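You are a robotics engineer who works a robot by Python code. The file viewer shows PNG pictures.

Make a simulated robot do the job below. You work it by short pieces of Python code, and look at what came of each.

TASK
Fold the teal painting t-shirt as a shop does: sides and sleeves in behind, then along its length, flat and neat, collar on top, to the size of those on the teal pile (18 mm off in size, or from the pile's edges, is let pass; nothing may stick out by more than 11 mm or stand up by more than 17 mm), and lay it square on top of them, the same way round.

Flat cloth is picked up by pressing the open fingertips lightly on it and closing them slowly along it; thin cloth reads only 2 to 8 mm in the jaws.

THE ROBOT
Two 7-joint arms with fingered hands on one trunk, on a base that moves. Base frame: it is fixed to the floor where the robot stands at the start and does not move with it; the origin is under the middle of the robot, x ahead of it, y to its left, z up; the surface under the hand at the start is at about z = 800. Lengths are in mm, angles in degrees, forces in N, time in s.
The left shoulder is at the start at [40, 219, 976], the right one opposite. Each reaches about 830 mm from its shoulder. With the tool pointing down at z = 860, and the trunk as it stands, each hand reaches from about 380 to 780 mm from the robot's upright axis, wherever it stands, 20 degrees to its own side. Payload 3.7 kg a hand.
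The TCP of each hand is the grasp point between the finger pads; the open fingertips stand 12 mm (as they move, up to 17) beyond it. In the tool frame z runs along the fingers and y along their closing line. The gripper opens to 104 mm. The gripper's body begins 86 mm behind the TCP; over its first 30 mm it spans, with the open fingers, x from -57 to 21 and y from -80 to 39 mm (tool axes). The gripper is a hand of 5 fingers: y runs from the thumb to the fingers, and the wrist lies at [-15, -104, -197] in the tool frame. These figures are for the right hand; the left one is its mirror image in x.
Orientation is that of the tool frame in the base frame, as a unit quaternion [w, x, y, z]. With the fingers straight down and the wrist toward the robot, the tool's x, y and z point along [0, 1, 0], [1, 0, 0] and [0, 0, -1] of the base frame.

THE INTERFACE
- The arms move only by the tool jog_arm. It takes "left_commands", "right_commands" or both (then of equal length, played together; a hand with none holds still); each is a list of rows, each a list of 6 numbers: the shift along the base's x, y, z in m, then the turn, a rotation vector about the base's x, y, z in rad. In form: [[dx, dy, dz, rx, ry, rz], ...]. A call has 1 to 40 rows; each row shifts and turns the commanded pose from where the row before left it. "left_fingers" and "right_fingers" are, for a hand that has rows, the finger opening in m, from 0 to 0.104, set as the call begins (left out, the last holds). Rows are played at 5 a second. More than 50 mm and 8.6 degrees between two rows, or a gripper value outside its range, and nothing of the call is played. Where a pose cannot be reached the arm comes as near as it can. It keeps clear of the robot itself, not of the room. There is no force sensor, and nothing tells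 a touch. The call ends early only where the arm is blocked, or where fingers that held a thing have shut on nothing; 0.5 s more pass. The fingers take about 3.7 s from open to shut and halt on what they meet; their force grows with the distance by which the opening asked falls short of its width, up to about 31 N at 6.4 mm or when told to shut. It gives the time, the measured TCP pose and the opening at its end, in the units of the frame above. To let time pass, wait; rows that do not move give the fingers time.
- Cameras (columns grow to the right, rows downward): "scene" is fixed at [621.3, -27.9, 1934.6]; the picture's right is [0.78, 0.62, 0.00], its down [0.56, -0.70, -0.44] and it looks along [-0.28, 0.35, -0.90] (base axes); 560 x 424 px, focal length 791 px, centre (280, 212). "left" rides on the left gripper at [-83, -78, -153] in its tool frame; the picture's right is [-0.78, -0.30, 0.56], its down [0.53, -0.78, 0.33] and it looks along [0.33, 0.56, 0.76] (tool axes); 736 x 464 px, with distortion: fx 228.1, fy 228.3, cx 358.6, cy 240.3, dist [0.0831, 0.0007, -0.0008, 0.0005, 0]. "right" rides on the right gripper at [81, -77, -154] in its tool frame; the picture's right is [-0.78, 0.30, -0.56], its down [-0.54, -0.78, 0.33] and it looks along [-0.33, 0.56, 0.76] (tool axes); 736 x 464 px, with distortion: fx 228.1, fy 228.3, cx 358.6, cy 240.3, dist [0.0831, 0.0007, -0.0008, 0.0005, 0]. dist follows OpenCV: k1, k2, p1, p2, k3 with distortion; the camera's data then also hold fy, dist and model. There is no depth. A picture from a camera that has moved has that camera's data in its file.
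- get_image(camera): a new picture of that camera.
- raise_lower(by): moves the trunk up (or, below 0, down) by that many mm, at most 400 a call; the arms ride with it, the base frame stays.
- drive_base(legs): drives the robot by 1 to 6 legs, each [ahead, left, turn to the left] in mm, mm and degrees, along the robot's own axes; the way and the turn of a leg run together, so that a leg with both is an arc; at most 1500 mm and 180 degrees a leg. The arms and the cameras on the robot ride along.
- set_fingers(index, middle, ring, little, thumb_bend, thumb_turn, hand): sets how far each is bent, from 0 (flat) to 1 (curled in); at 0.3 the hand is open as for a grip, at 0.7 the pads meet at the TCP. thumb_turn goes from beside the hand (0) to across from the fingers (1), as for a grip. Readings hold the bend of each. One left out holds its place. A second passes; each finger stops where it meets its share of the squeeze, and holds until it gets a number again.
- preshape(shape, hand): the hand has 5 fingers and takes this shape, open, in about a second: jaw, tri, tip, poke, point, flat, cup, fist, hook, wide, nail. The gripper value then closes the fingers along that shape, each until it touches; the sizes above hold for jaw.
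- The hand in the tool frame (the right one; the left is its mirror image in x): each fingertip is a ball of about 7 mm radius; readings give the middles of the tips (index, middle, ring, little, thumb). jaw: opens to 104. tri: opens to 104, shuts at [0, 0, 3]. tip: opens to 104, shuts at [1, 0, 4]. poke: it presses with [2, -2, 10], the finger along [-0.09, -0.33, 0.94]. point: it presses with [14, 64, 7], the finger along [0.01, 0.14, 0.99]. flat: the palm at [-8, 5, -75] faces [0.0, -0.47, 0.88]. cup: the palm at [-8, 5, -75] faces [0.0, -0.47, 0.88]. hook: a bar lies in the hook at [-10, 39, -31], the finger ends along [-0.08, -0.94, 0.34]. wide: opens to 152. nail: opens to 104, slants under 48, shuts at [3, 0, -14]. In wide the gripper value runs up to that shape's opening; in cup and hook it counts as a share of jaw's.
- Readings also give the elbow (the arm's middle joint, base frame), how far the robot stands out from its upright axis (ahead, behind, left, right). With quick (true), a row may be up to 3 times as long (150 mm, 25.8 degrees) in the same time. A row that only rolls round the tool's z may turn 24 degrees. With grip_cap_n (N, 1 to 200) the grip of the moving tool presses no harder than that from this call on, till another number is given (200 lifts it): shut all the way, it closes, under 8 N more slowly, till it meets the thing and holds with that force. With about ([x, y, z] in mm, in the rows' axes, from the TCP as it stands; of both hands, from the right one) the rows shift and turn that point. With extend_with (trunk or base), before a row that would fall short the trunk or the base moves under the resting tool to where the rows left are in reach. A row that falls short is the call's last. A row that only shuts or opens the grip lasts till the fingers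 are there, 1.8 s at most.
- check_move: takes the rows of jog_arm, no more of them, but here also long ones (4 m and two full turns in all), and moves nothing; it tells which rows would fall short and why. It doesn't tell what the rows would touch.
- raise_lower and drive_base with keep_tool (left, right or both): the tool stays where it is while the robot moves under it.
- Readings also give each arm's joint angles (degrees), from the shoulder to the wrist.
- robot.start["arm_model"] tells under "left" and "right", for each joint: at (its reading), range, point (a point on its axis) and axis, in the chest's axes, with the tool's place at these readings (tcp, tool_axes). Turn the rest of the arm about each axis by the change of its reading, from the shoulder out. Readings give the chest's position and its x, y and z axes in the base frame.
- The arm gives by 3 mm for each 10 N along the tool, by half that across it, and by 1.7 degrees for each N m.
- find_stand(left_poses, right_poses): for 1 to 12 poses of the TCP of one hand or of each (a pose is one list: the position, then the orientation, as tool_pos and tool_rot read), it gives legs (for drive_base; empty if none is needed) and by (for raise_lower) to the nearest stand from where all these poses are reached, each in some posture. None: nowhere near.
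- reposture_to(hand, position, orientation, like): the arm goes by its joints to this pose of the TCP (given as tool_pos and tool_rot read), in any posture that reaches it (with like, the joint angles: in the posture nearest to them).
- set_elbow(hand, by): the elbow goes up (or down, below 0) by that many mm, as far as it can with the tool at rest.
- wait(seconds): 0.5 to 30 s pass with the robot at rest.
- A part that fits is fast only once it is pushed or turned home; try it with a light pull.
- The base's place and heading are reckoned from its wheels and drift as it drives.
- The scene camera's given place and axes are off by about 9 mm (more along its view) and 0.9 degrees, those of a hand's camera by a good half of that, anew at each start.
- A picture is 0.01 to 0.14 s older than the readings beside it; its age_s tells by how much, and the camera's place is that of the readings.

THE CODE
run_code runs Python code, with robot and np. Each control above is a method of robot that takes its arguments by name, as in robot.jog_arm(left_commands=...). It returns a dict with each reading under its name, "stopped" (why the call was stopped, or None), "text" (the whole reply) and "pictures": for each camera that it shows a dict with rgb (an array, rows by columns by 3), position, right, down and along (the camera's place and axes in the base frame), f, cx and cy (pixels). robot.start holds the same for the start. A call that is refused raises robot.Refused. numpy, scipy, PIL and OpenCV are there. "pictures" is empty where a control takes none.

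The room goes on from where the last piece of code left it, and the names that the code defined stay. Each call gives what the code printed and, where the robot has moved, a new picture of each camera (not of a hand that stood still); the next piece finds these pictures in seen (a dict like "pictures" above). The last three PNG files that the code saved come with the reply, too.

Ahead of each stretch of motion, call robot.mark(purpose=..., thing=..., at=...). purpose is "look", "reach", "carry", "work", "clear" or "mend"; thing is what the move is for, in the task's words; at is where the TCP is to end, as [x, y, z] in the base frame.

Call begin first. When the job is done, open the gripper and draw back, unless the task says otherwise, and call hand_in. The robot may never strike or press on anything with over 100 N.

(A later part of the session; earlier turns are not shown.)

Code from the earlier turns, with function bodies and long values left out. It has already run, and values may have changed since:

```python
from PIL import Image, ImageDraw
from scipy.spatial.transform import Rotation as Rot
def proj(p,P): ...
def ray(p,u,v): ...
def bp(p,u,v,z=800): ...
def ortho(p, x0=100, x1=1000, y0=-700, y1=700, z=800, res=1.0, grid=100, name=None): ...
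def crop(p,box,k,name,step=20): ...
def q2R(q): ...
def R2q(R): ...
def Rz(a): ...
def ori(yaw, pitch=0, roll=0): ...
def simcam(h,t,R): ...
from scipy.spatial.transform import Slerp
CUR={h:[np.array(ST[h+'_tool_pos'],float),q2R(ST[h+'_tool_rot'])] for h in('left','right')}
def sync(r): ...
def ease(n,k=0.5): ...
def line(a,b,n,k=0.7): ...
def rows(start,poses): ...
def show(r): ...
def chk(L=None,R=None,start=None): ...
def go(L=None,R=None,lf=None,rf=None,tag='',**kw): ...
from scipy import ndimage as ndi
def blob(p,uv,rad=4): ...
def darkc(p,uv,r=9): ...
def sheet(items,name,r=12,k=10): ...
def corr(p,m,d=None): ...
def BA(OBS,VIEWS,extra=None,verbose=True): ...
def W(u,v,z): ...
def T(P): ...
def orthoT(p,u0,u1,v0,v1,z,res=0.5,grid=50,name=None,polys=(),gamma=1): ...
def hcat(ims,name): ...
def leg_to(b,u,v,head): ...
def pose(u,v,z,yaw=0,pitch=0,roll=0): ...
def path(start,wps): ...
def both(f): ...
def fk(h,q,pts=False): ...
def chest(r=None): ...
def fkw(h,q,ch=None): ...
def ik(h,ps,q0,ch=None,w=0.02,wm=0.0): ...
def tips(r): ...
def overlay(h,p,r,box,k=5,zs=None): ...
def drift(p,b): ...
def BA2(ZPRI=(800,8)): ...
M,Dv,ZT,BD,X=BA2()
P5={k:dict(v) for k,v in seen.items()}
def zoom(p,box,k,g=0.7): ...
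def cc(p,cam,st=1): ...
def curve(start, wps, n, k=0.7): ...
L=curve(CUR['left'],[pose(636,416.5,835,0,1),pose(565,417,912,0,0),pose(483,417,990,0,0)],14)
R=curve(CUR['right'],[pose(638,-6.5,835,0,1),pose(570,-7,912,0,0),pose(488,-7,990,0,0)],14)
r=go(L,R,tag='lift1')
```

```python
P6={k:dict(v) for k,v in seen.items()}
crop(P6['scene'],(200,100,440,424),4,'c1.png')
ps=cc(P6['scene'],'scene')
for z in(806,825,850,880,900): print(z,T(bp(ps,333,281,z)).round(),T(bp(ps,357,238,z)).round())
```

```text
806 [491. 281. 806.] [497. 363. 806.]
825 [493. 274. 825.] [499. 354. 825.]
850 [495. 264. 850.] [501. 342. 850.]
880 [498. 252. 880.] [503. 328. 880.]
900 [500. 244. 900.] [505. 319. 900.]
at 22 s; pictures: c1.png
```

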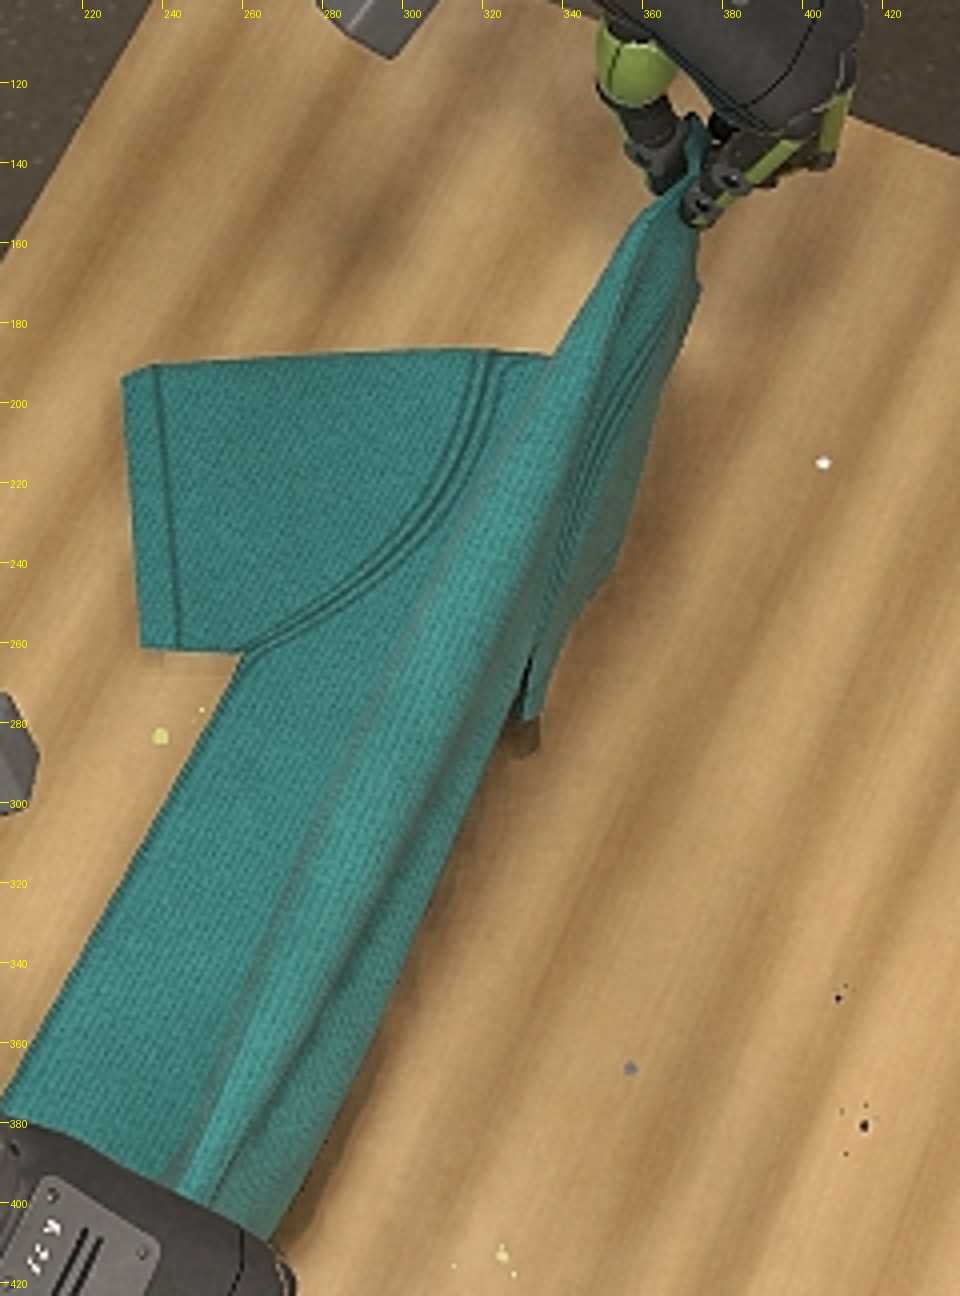

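```python
def lay(v,du): return [pose(492+du,v,962,0,0),pose(535+du,v,918,0,-2),pose(578+du,v,878,0,-5),pose(605+du,v,858,0,-7),pose(645+du,v,843,0,-10),pose(678+du,v,836,0,-12)]
L=curve(CUR['left'],lay(417,0),20,0.6); R=curve(CUR['right'],lay(-7,4),20,0.6)
c=robot.check_move(left_commands=rows(CUR['left'],L),right_commands=rows(CUR['right'],R)); print(c['text'][:200])
if 'every row' in c['text']:
    robot.mark(purpose="work",thing="teal painting t-shirt, fold the far side and sleeve in behind",at=R[-1][0].round().tolist())
    r=go(L,R,tag='lay1'); tips(r)
```

```text
every row is in reach
left fingertips at the last pose, as now bent (base frame): [[560.0, 563.0, 832.0], [555.0, 582.0, 833.0], [550.0, 595.0, 835.0], [550.0, 611.0, 848.0], [546.0, 567.0, 835.0]]
ri
t 27.6 stopped None base [-45.1, 196.9, 14.0] chest [-42.9, 200.1, 975.4]
  left [557.5, 568.2, 836.1] [-0.063, 0.613, 0.783, -0.084] w 0.0 j [96.5, 23.1, -86.9, 46.6, 80.5, -75.1, 24.2] elb [203.0, 597.1, 1011.0]
  right [662.5, 159.0, 836.0] [-0.063, 0.612, 0.784, -0.08] w 0.0 j [97.2, 22.9, -88.7, 46.2, 81.7, -74.2, 24.3] elb [361.0, -32.8, 1014.0]
   err left [ 0.5 -0.4  0.1]   err right [-0.9  0.8  0. ]
left tcp [678.4 416.5 836.1] bend [0.7, 0.71, 0.72, 0.72, 0.69, 1.0] 
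   tool [[-6.0, 2.6, 4.3], [12.8, 1.7, 3.2], [26.5, -0.6, 1.6], [42.9, 1.1, -11.6], [0.6, -10.9, 3.8]] 
   lowest z [824.4 825.6 827.5 840.  827.7]
right tcp [681.3  -6.  836. ] bend [0.71, 0.72, 0.72, 0.72, 0.62, 1.0] 
   tool [[6.1, -1.0, 2.7], [-10.7, -0.5, 3.1], [-26.5, -0.8, 1.3], [-43.5, 1.8, -11.4], [1.5, -16.0, 2.4]] 
   lowest z [826.6 826.1 827.9 839.8 829.9]
at 28 s; pictures: scene, right, left
```

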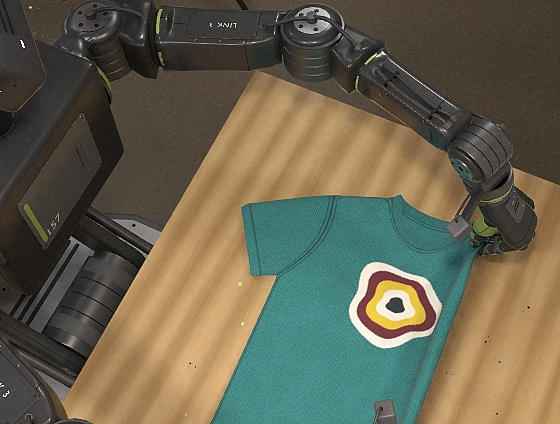

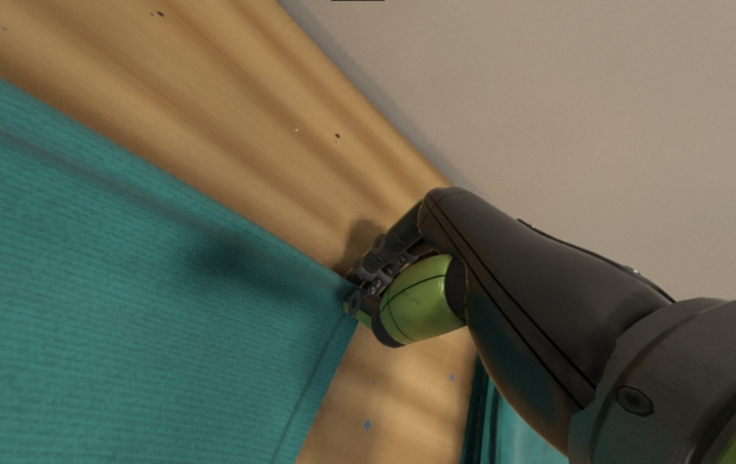

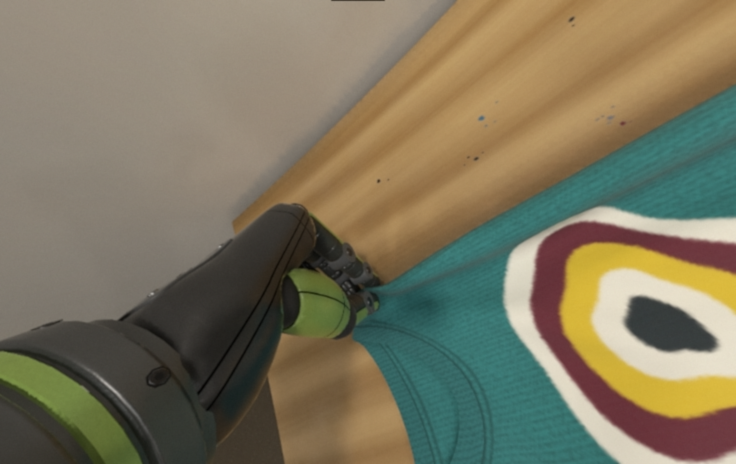

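```python
P7={k:dict(v) for k,v in seen.items()}
orthoT(cc(P7['scene'],'scene'),250,800,-60,550,810,0.6,50,'c1.png')
hcat([orthoT(cc(P7['left'],'left'),450,800,100,500,812,0.6,50),orthoT(cc(P7['right'],'right'),450,800,-80,320,812,0.6,50)],'c2.png')
crop(P7['scene'],(340,180,540,424),5,'c3.png')
```

```text
at 28 s; pictures: c1.png, c2.png, c3.png
```

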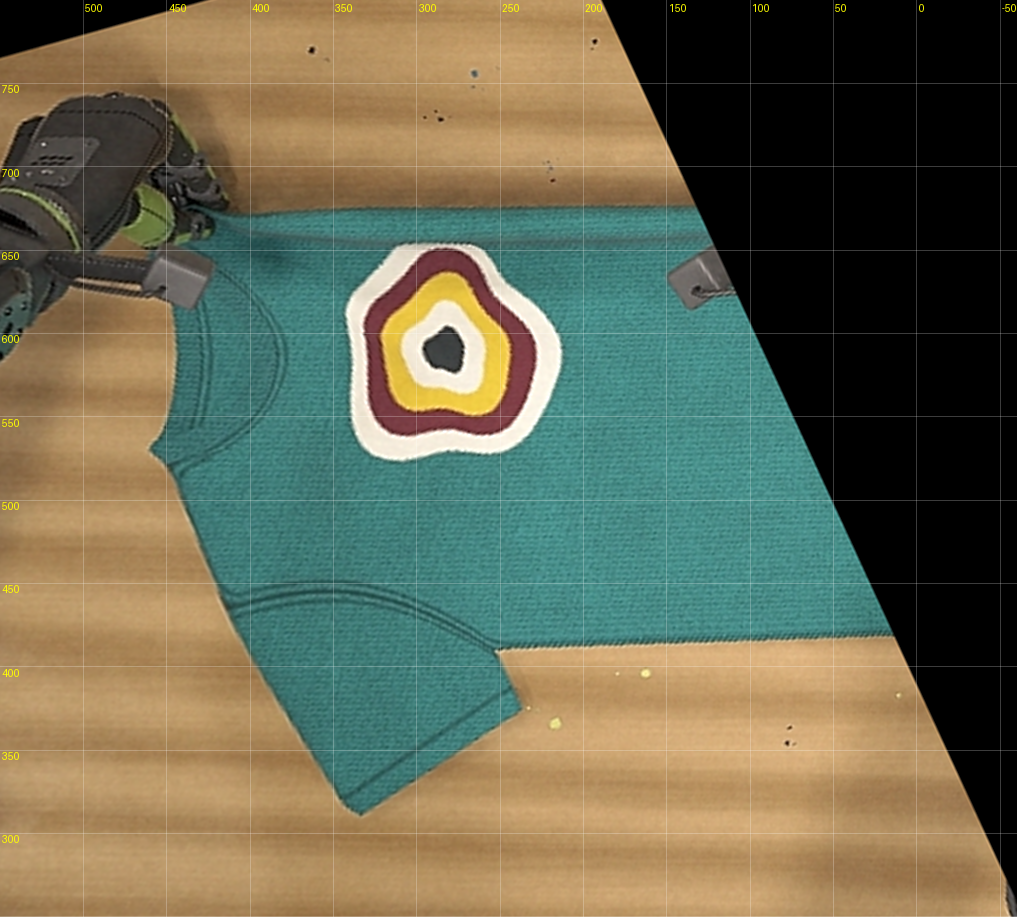

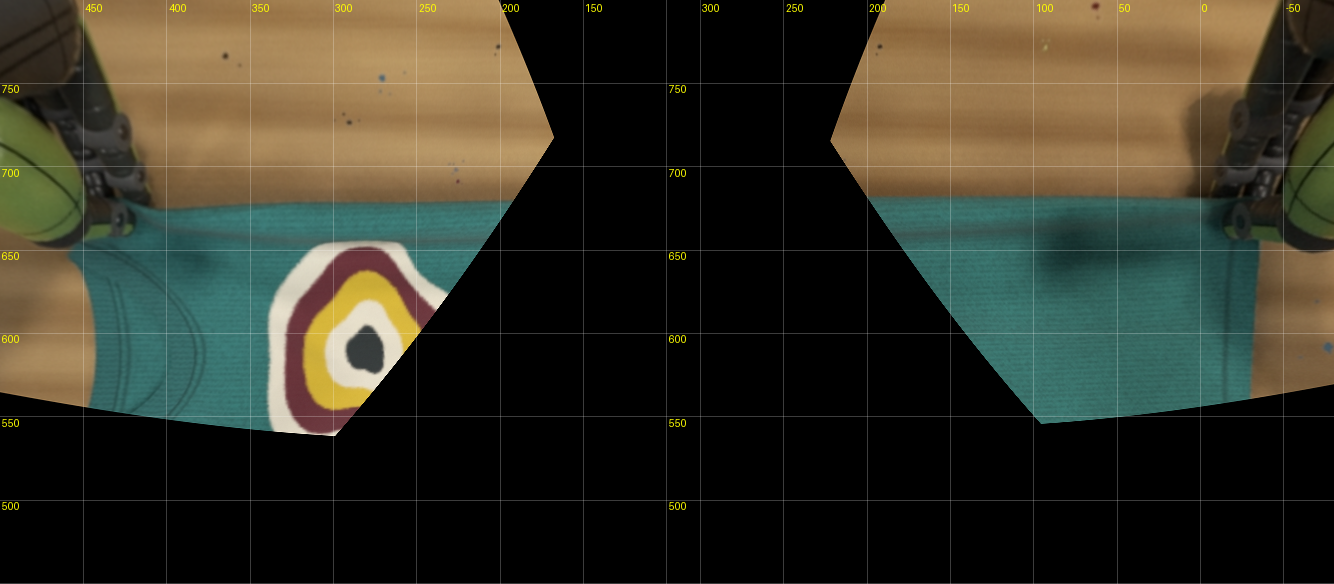

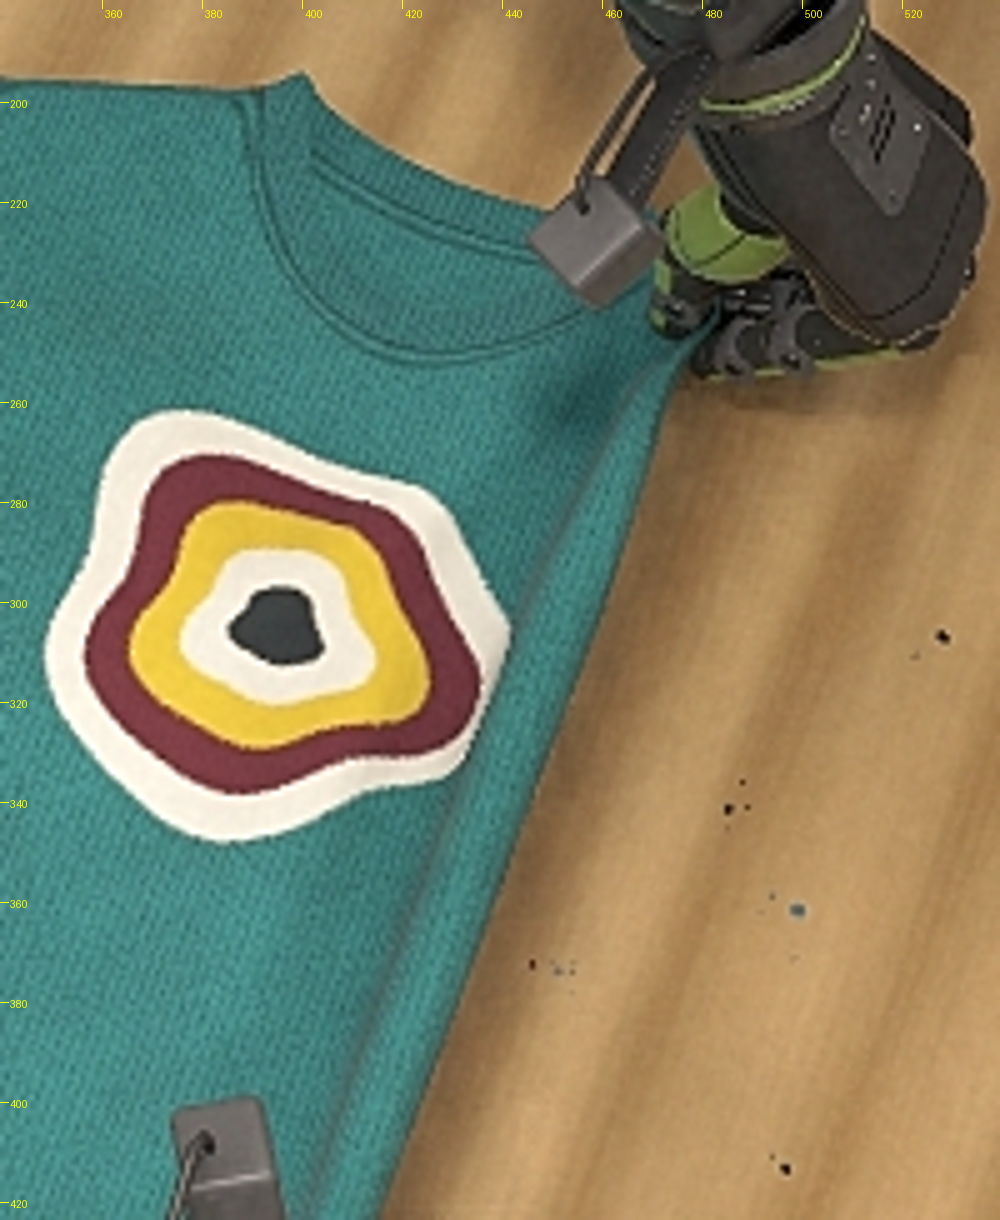

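```python
robot.mark(purpose="clear",thing="teal painting t-shirt, let go of the far fold",at=W(720,-7,840).round().tolist())
L=line(CUR['left'],pose(718,417,838,0,-3),9,0.6); R=line(CUR['right'],pose(721,-7,839,0,-3),9,0.6)
r=go(L,R,lf=40,rf=40,tag='rel1'); tips(r)
```

```text
t 30.3 stopped None base [-45.1, 196.9, 14.0] chest [-42.8, 200.2, 975.4]
  left [596.5, 578.0, 838.3] [-0.018, 0.615, 0.788, -0.02] w 40.3 j [95.4, 21.2, -86.4, 43.1, 75.9, -66.0, 23.8] elb [209.0, 587.9, 1005.9]
  right [700.8, 168.8, 839.8] [-0.016, 0.615, 0.788, -0.021] w 40.7 j [96.0, 21.1, -87.9, 42.5, 77.5, -65.3, 23.7] elb [362.0, -23.1, 1008.8]
   err left [ 0.7 -0.3  0.3]   err right [-0.5  1.2  0.8]
left tcp [718.6 416.5 838.3] bend [0.54, 0.55, 0.55, 0.55, 0.54, 1.0] 
   tool [[-6.1, 27.1, 3.7], [10.9, 27.7, 4.4], [27.3, 27.4, 0.4], [43.7, 28.3, -13.3], [0.0, -28.3, 2.8]] 
   lowest z [826.1 825.5 829.5 843.2 830. ]
right tcp [720.8  -5.8 839.8] bend [0.54, 0.54, 0.55, 0.55, 0.54, 1.0] 
   tool [[5.8, 27.1, 3.7], [-10.1, 27.0, 4.0], [-26.6, 28.5, 0.6], [-42.1, 29.5, -11.9], [0.6, -28.4, 2.9]] 
   lowest z [827.7 827.4 830.7 843.2 831.4]
at 30 s; pictures: scene, right, left
```

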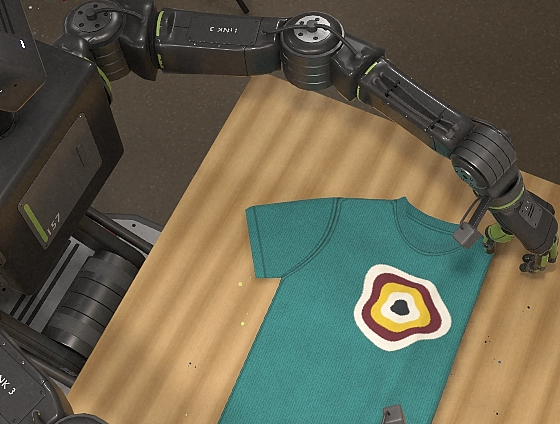

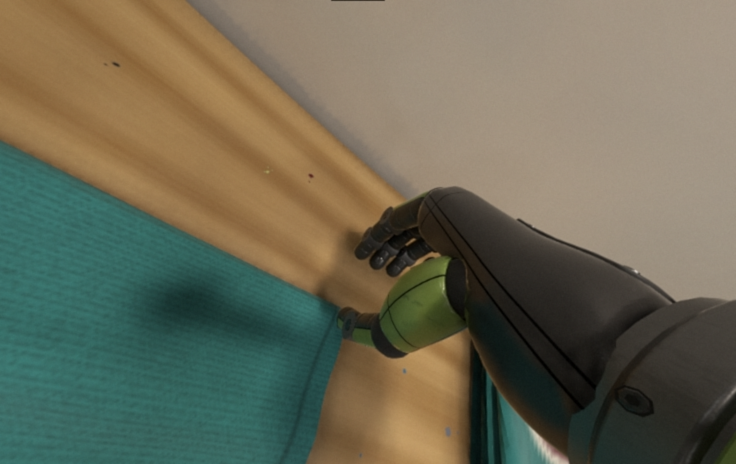

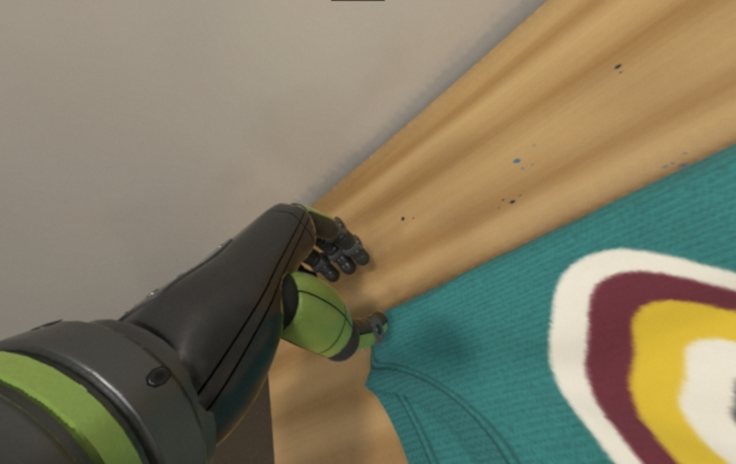

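```python
P8={k:dict(v) for k,v in seen.items()}
orthoT(cc(P8['scene'],'scene'),250,800,-60,550,810,0.6,50,'c1.png')
hcat([orthoT(cc(P8['left'],'left'),520,800,150,500,815,0.5,25),orthoT(cc(P8['right'],'right'),520,800,-80,270,815,0.5,25)],'c2.png')
```

```text
at 30 s; pictures: c1.png, c2.png
```

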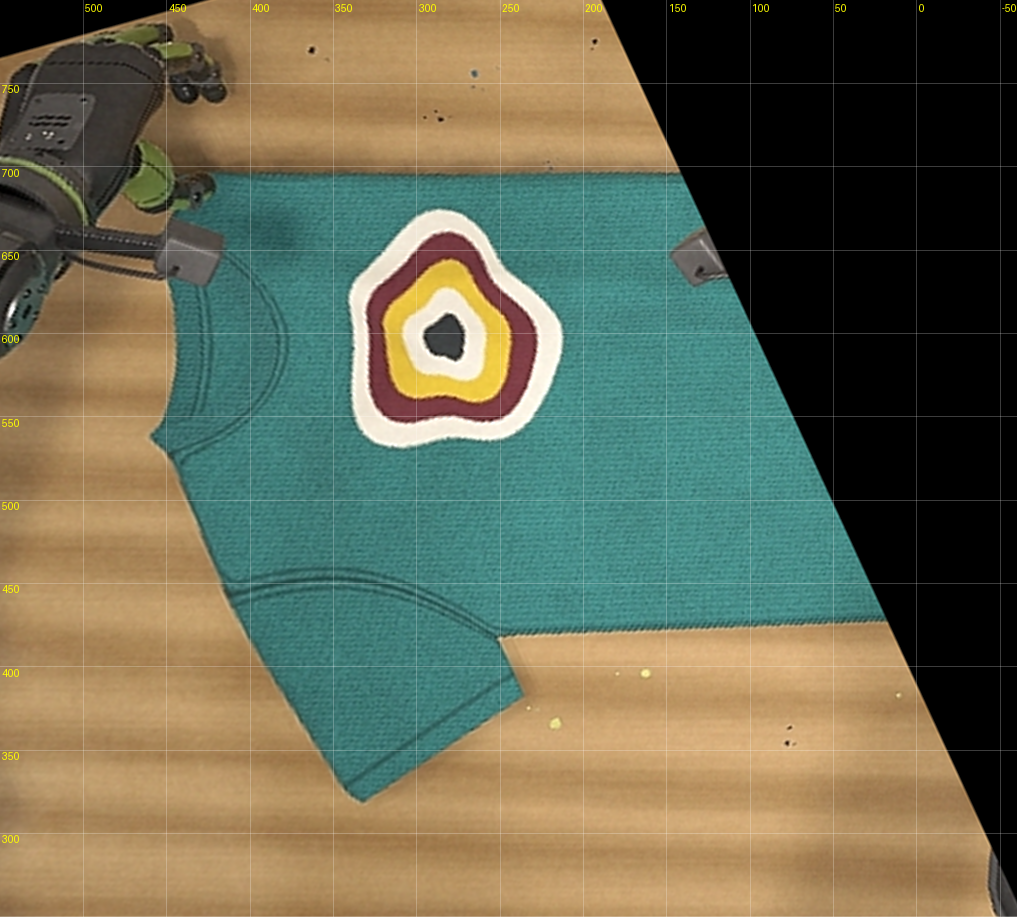

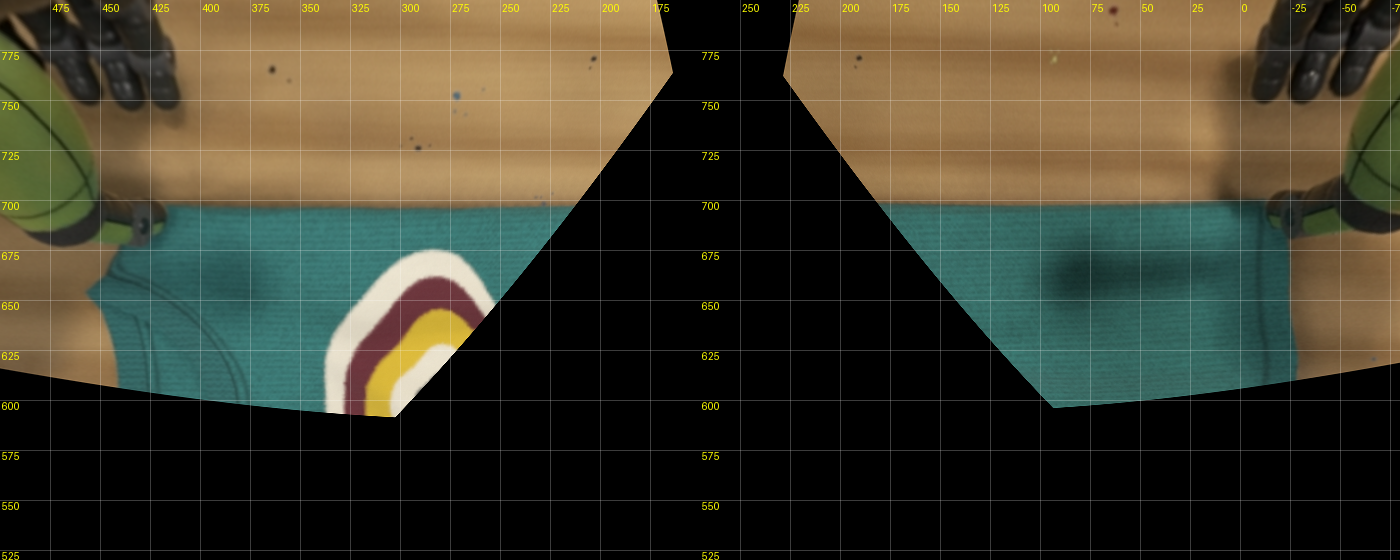

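```python
robot.mark(purpose="reach",thing="teal painting t-shirt, near fold line at shoulder and hem",at=W(503,-12,832).round().tolist())
L=curve(CUR['left'],[pose(700,416,868,0,-2),pose(610,411,885,0,0),pose(520,407,865,0,1),pose(502,406,834,0,1)],14)
R=curve(CUR['right'],[pose(703,-7,868,0,-2),pose(612,-9,885,0,0),pose(522,-11,865,0,1),pose(504,-12,834,0,1)],14)
r=go(L,R,lf=44,rf=44,tag='above2'); tips(r)
```

```text
t 33.5 stopped None base [-45.1, 196.9, 14.0] chest [-44.3, 199.5, 976.7]
  left [388.4, 515.1, 834.0] [0.005, 0.616, 0.788, 0.005] w 43.3 j [100.5, 54.6, -92.2, 117.0, 64.2, -75.9, 65.9] elb [71.0, 709.2, 1013.1]
  right [490.6, 110.4, 834.7] [0.006, 0.616, 0.788, 0.005] w 43.7 j [101.2, 56.9, -92.9, 116.9, 64.7, -74.9, 63.8] elb [290.0, -205.0, 1012.9]
   err left [-0.5 -0.3  0. ]   err right [-1.3  0.1  0.7]
left tcp [501.5 405.8 834. ] bend [0.53, 0.53, 0.53, 0.53, 0.54, 1.0] 
   tool [[-6.2, 28.4, 3.8], [11.3, 29.1, 4.3], [28.1, 28.7, 1.6], [42.7, 31.6, -12.7], [0.4, -29.7, 1.9]] 
   lowest z [823.6 823.1 825.8 840.1 824.7]
right tcp [502.7 -11.6 834.7] bend [0.53, 0.53, 0.53, 0.53, 0.53, 1.0] 
   tool [[5.4, 29.0, 3.9], [-11.5, 29.4, 4.0], [-26.9, 29.1, 0.6], [-43.2, 31.3, -12.4], [0.0, -29.9, 2.7]] 
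   lowest z [824.2 824.2 827.6 840.7 824.5]
at 34 s; pictures: scene, right, left
```

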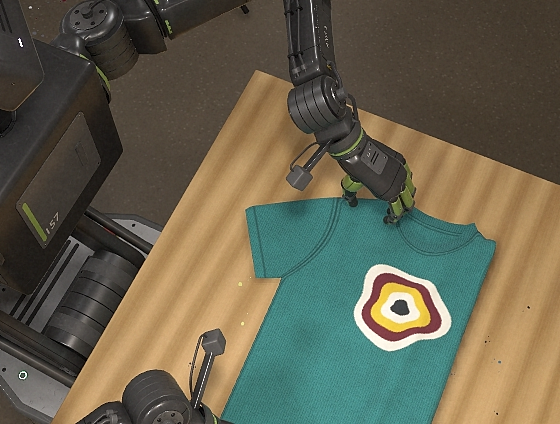

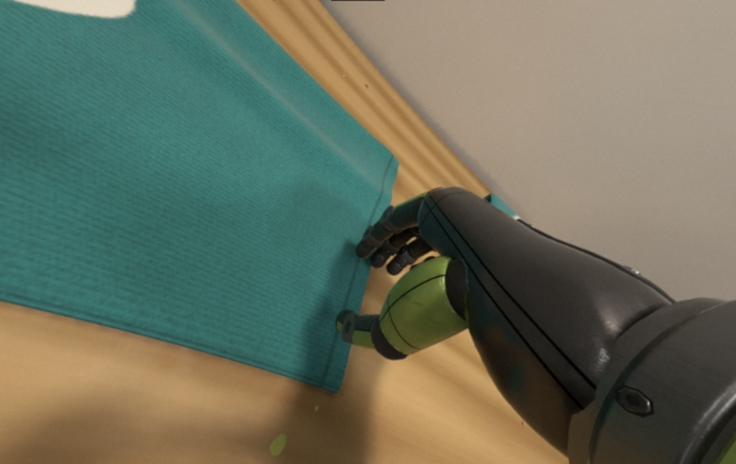

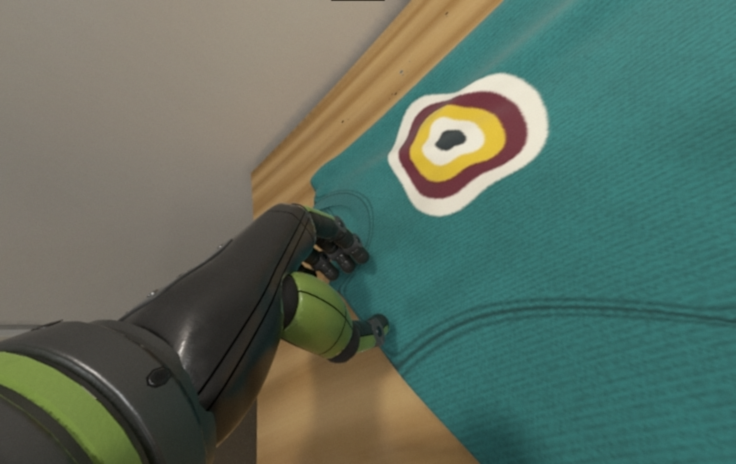

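```python
P9={k:dict(v) for k,v in seen.items()}
hcat([overlay('left',corr(P9['left'],M['left']),r,(290,200,430,380),zs=805),overlay('right',corr(P9['right'],M['right']),r,(290,200,430,380),zs=805)],'c1.png')
hcat([orthoT(cc(P9['left'],'left'),380,760,150,500,806,0.5,25),orthoT(cc(P9['right'],'right'),380,760,-80,270,806,0.5,25)],'c2.png')
orthoT(cc(P9['scene'],'scene'),300,760,0,520,812,0.5,25,'c3.png')
for h,s in(('left',406),('right',-12)):
  q=np.array(r[h+'_joint angles'])
  for pz in [(690,s,975,0,0),(690,s,975,0,15),(560,s,865,0,35),(500,s,835,0,35),(480,s,830,0,35),(480,s,830,0,45),(460,s,830,0,35)]:
    q,e=ik(h,pose(*pz),q); P=fkw(h,q)[2]; print(h,pz,q.round(),round(e,1),'elb',T(P[3]).round(),'wr',T(P[5]).round())
```

```text
left (690, 406, 975, 0, 0) [107.  23. -84.  47.  78. -77.  25.] 0.0 elb [ 331.  525. 1070.] wr [ 586.  421. 1172.]
left (690, 406, 975, 0, 15) [105.  34. -84.  71.  64. -66.  41.] 0.0 elb [ 310.  582. 1049.] wr [ 538.  421. 1139.]
left (560, 406, 865, 0, 35) [ 83.  58. -84. 125.  17. -68.  80.] 0.0 elb [226. 681. 956.] wr [361. 421. 967.]
left (500, 406, 835, 0, 35) [ 77.  63. -86. 137.   9. -74.  86.] 0.0 elb [201. 697. 945.] wr [301. 421. 937.]
left (480, 406, 830, 0, 35) [ 76.  65. -87. 141.   7. -76.  87.] 0.0 elb [193. 701. 942.] wr [281. 421. 932.]
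left (480, 406, 830, 0, 45) [ 69.  65. -89. 142. -13. -77.  93.] 1.1 elb [186. 701. 924.] wr [268. 421. 895.]
left (460, 406, 830, 0, 35) [ 65.  65. -75. 142.   7. -77.  82.] 15.9 elb [186. 700. 919.] wr [278. 422. 931.]
right (690, -12, 975, 0, 0) [108.  24. -84.  48.  78. -77.  24.] 0.0 elb [ 329. -127. 1069.] wr [ 585.  -27. 1172.]
right (690, -12, 975, 0, 15) [105.  35. -84.  72.  65. -66.  40.] 0.0 elb [ 307. -184. 1048.] wr [ 538.  -27. 1139.]
right (560, -12, 865, 0, 35) [ 83.  61. -84. 125.  18. -67.  80.] 0.0 elb [ 218. -283.  957.] wr [361. -27. 967.]
right (500, -12, 835, 0, 35) [ 78.  66. -86. 138.  10. -72.  85.] 0.0 elb [ 190. -298.  947.] wr [301. -27. 937.]
right (480, -12, 830, 0, 35) [ 77.  68. -87. 141.   7. -74.  87.] 0.0 elb [ 181. -303.  945.] wr [281. -27. 932.]
right (480, -12, 830, 0, 45) [ 68.  68. -88. 142. -13. -74.  93.] 1.9 elb [ 174. -303.  926.] wr [268. -27. 895.]
right (460, -12, 830, 0, 35) [ 65.  68. -75. 142.   8. -74.  82.] 16.7 elb [ 173. -303.  922.] wr [278. -29. 931.]
at 34 s; pictures: c1.png, c2.png, c3.png
```

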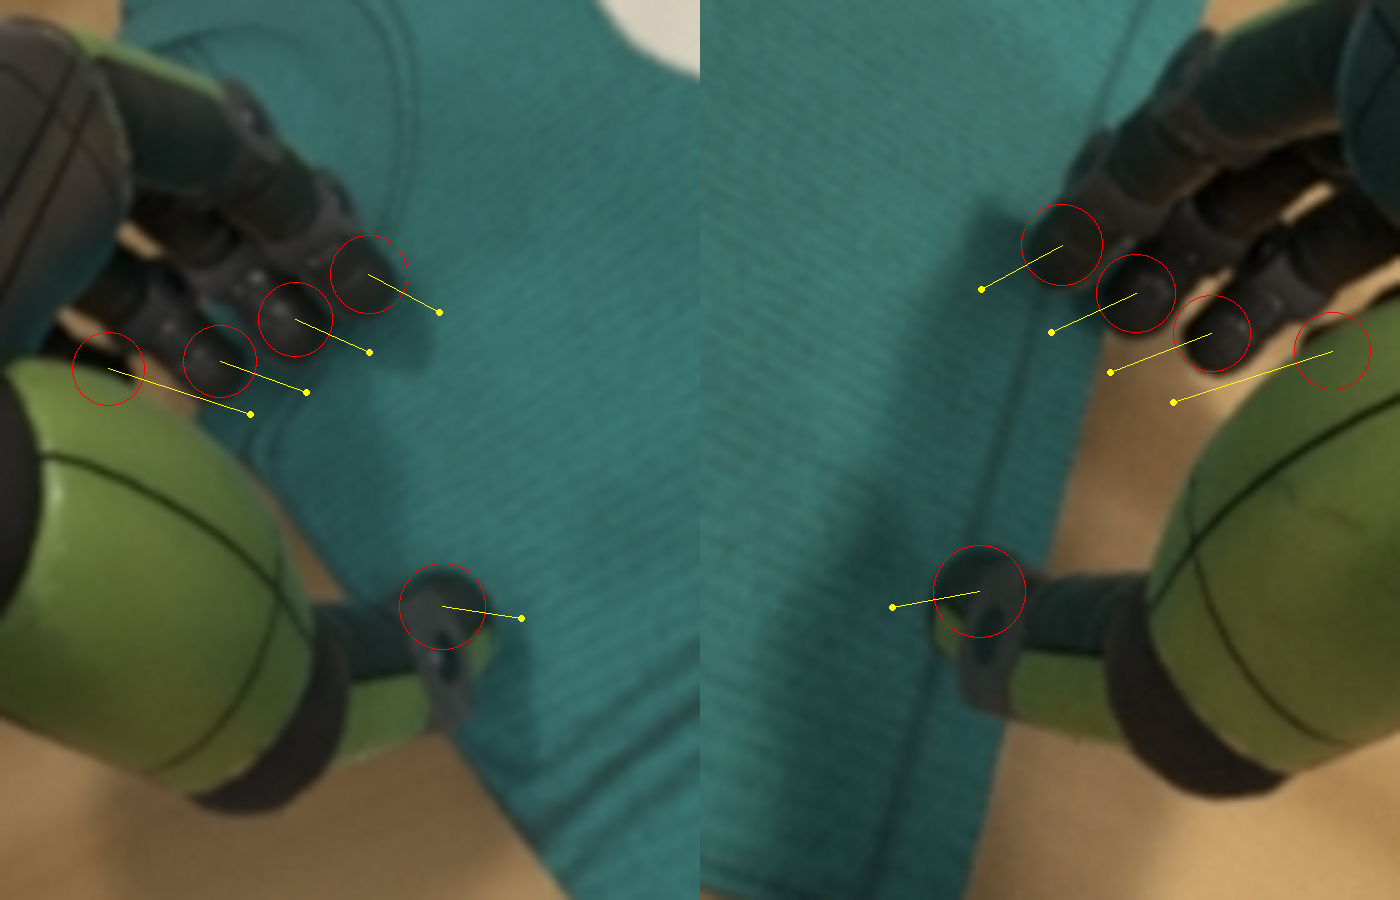

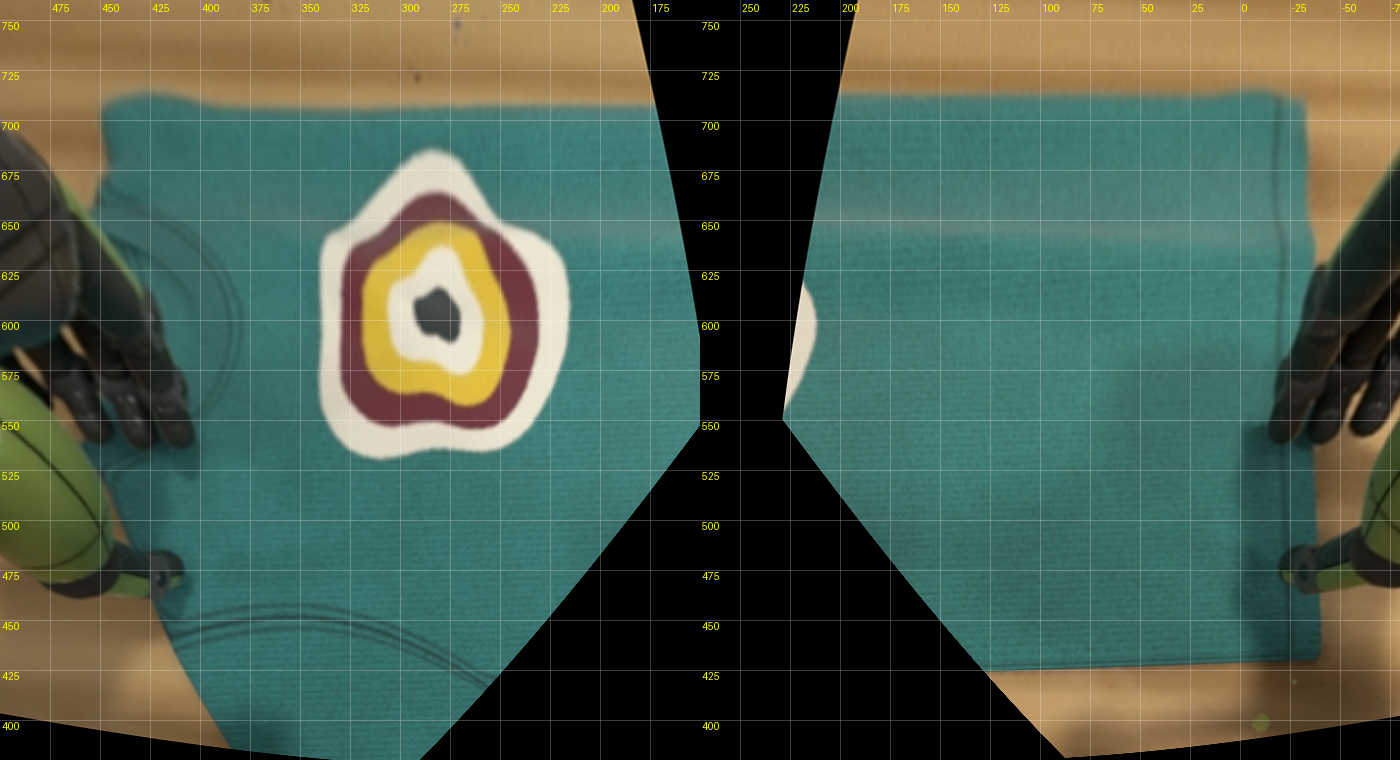

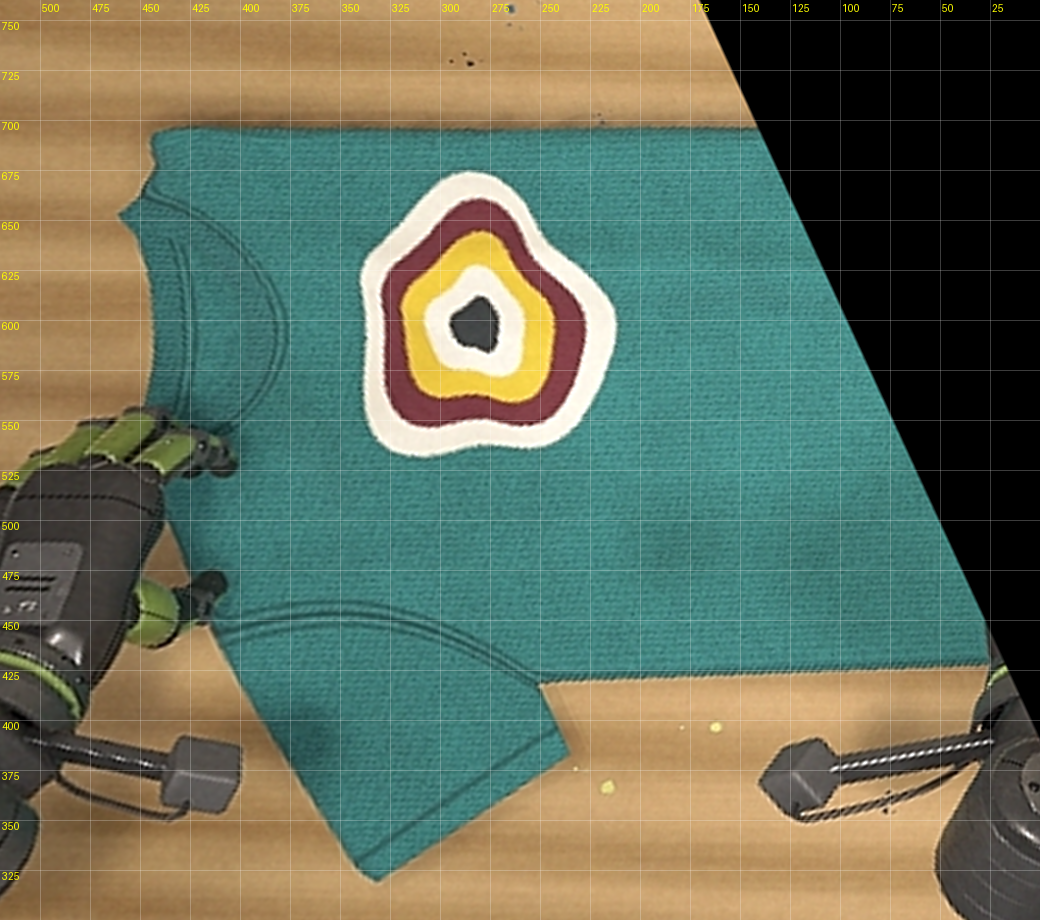

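```python
def oimg(p,u0,u1,v0,v1,z,res=1.0): return np.asarray(orthoT(p,u0,u1,v0,v1,z,res,0)).astype(np.float32)
def feat(im):
    r_,g_,b_=im[...,0],im[...,1],im[...,2]; s=r_+g_+b_+30
    return np.stack([(r_-g_)/s*4,(g_-b_)/s*4,np.log(s)*0.7],-1)
def sweep(pa,pb,box,zs,sig=3,res=1.0):
    C=[];G=[]
    for z in zs:
        a=feat(oimg(pa,*box,z,res)); b=feat(oimg(pb,*box,z,res))
        a=ndi.gaussian_filter(a,(1,1,0))-ndi.gaussian_filter(a,(6,6,0)); b=ndi.gaussian_filter(b,(1,1,0))-ndi.gaussian_filter(b,(6,6,0))
        g=lambda x: ndi.gaussian_filter(x.sum(-1),sig)
        C.append(g(a*b)/np.sqrt(g(a*a)*g(b*b)+1e-9)); G.append(g(a*a))
    C=np.array(C); return np.array(zs)[C.argmax(0)],C.max(0),C.max(0)-C.min(0),np.mean(G,0)
box=(520,700,200,350); zs=np.arange(798,835,0.5)
Z,Cm,Cr,G=sweep(cc(P9['scene'],'scene'),cc(P9['left'],'left'),box,zs)
ok=(Cm>0.85)&(Cr>0.6)&(G>0.004)
for u in range(530,690,8):
    i=int(box[1]-u); s=[]
    for a,b in((0,45),(45,90),(90,150)):
        m=ok[i-3:i+4,a:b]; s.append(round(float(np.median(Z[i-3:i+4,a:b][m])),1) if m.sum()>10 else None)
    print(u,s)
hcat([zoom(P9['right'],(200,20,440,280),4,0.8)],'c1.png')
```

```text
530 [806.5, 803.0, 803.5]
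538 [808.5, 803.5, 803.5]
546 [809.5, 804.5, 804.2]
554 [809.5, 805.5, 804.0]
562 [809.5, 806.8, 803.5]
570 [809.0, 808.5, 803.5]
578 [808.5, 810.0, 803.5]
586 [808.0, 812.0, 804.0]
594 [808.5, 812.5, 804.0]
602 [810.5, 810.5, 805.5]
610 [812.5, 809.5, 808.0]
618 [815.0, 812.5, 812.0]
626 [813.5, 814.5, 814.5]
634 [812.5, 813.2, 815.0]
642 [811.0, 810.5, 814.5]
650 [810.5, 809.0, 809.5]
658 [810.5, 808.0, 808.5]
666 [811.5, 810.0, 809.0]
674 [812.2, 813.5, 811.0]
682 [812.0, 814.0, 813.0]
at 34 s; pictures: c1.png
```

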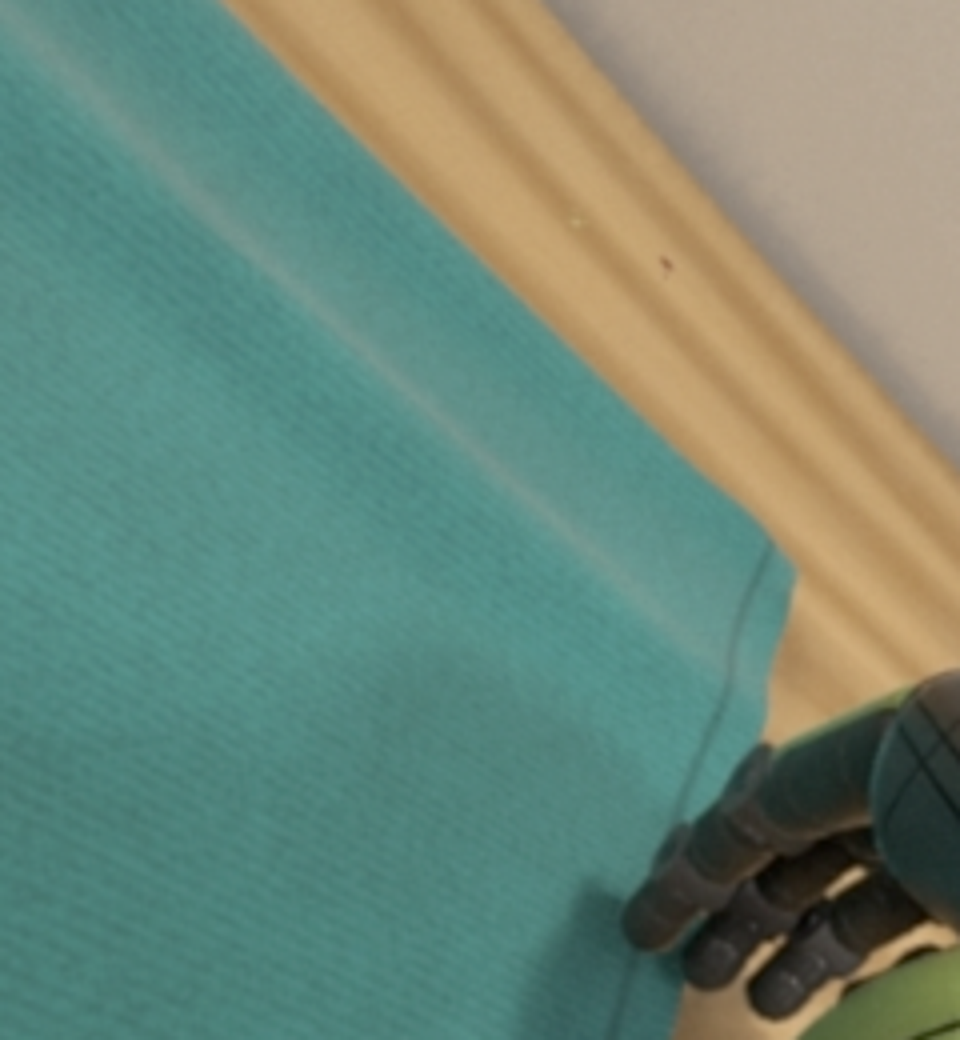

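```python
robot.mark(purpose="reach",thing="teal painting t-shirt, pinch the near fold line",at=W(507,-13,814).round().tolist())
L=line(CUR['left'],pose(505,407,812.8,0,1),5,1); R=line(CUR['right'],pose(508,-13,813.5,0,1),5,1)
r=go(L,R,tag='touch3'); tips(r)
```

```text
t 34.8 stopped None base [-45.1, 196.9, 14.0] chest [-44.7, 199.5, 976.8]
  left [391.8, 516.8, 814.4] [0.005, 0.616, 0.788, 0.005] w 43.7 j [98.0, 54.5, -93.1, 116.6, 61.4, -74.0, 66.6] elb [72.0, 709.2, 1003.8]
  right [495.5, 110.9, 816.1] [0.006, 0.616, 0.788, 0.005] w 44.1 j [98.7, 56.8, -93.7, 116.3, 62.0, -72.9, 64.4] elb [290.9, -204.9, 1004.8]
   err left [ 0.3 -0.3  1.6]   err right [-0.6  0.6  2.6]
left tcp [505.2 406.7 814.4] bend [0.53, 0.53, 0.53, 0.53, 0.54, 1.0] 
   tool [[-6.2, 28.4, 3.8], [11.3, 29.1, 4.3], [28.1, 28.7, 1.6], [42.7, 31.6, -12.7], [0.4, -29.7, 1.9]] 
   lowest z [804.  803.5 806.2 820.5 805.1]
right tcp [507.6 -12.3 816.1] bend [0.53, 0.53, 0.53, 0.53, 0.53, 1.0] 
   tool [[5.4, 29.0, 3.9], [-11.5, 29.4, 4.0], [-26.9, 29.1, 0.6], [-43.2, 31.3, -12.4], [0.0, -29.9, 2.7]] 
   lowest z [805.6 805.6 809.  822.1 805.9]
at 35 s; pictures: scene, right, left
```

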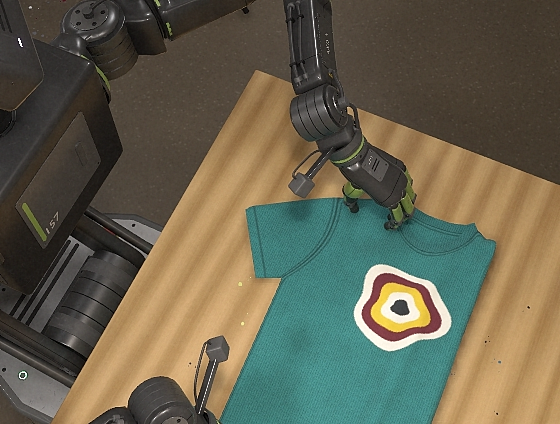

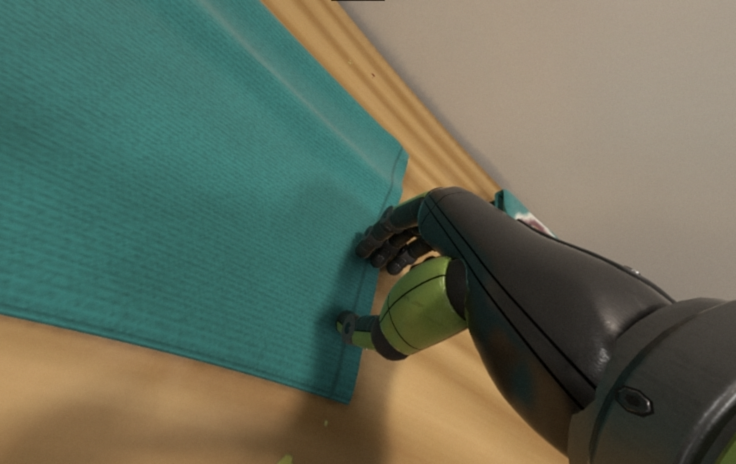

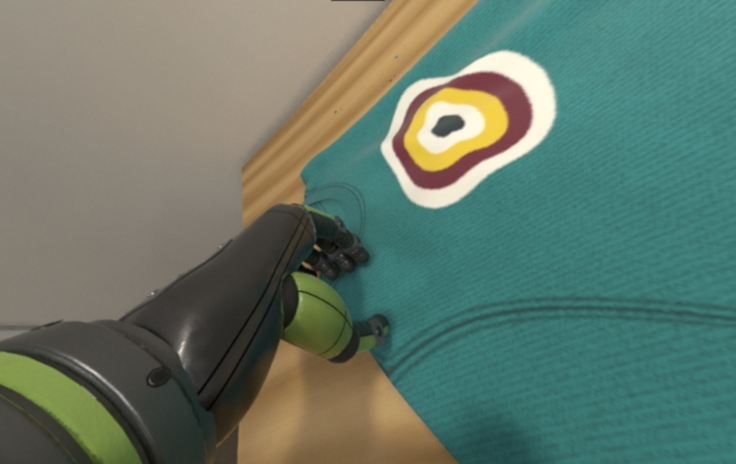

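```python
P10={k:dict(v) for k,v in seen.items()}
L=[pose(505,407,812.6,0,1.3)]*10; R=[pose(508,-13,814,0,1)]*10
r=go(L,R,lf=0,rf=0,tag='close2'); tips(r)
```

```text
t 37.2 stopped None base [-45.1, 196.9, 14.0] chest [-44.9, 199.3, 976.4]
  left [391.9, 515.9, 814.8] [0.006, 0.616, 0.788, 0.009] w 0.0 j [97.9, 54.5, -93.1, 117.0, 60.8, -74.1, 67.0] elb [72.0, 709.2, 1003.8]
  right [495.3, 110.5, 816.3] [0.006, 0.616, 0.788, 0.006] w 0.0 j [98.7, 56.8, -93.6, 116.3, 62.1, -72.9, 64.3] elb [290.9, -204.9, 1004.8]
   err left [ 0.4 -1.2  2.2]   err right [-0.8  0.2  2.3]
left tcp [505.1 405.8 814.8] bend [0.69, 0.7, 0.72, 0.72, 0.7, 1.0] 
   tool [[-6.3, 4.7, 5.1], [9.9, 3.5, 4.5], [28.1, 0.8, -0.7], [42.5, 2.3, -12.0], [0.2, -9.7, 4.6]] 
   lowest z [802.8 803.4 808.6 819.9 803. ]
right tcp [507.3 -12.6 816.3] bend [0.7, 0.71, 0.72, 0.72, 0.69, 1.0] 
   tool [[6.3, 2.2, 3.8], [-13.2, 0.6, 4.8], [-27.2, -0.2, 0.3], [-42.8, 1.3, -12.9], [0.8, -10.8, 3.9]] 
   lowest z [805.5 804.5 809.1 822.3 805.2]
at 38 s; pictures: scene, right, left
```

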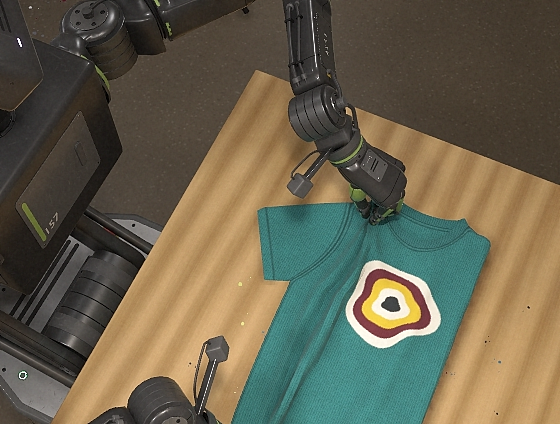

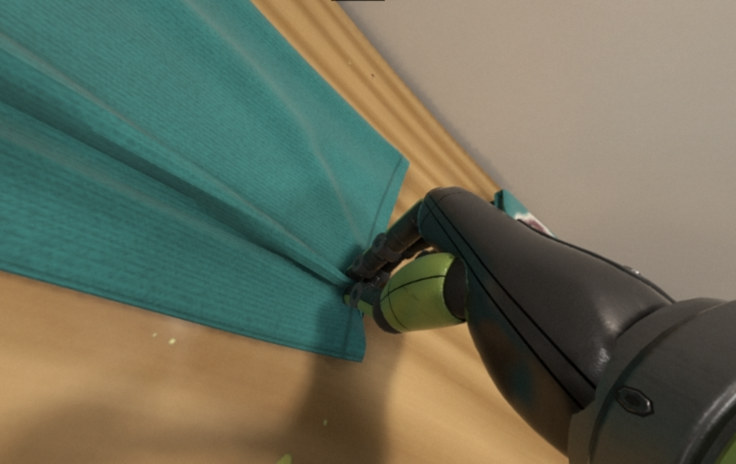

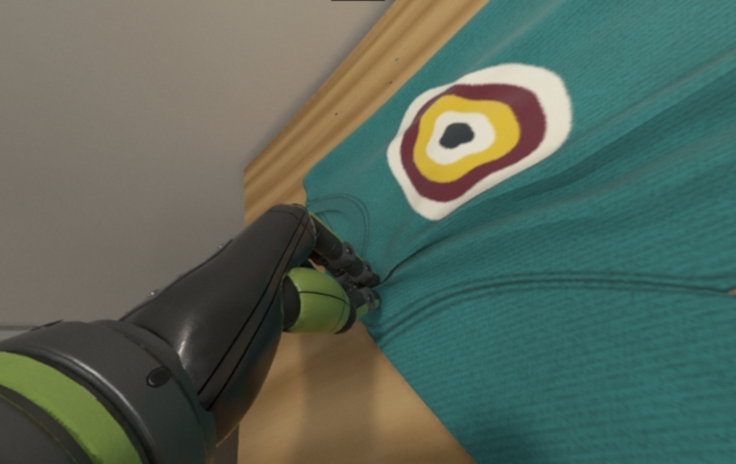

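```python
P11={k:dict(v) for k,v in seen.items()}
hcat([zoom(P11['left'],(310,220,450,360),5),zoom(P11['right'],(290,220,430,360),5)],'c1.png')
orthoT(cc(P11['scene'],'scene'),300,760,0,520,812,0.5,25,'c2.png');
```

```text
at 38 s; pictures: c1.png, c2.png
```

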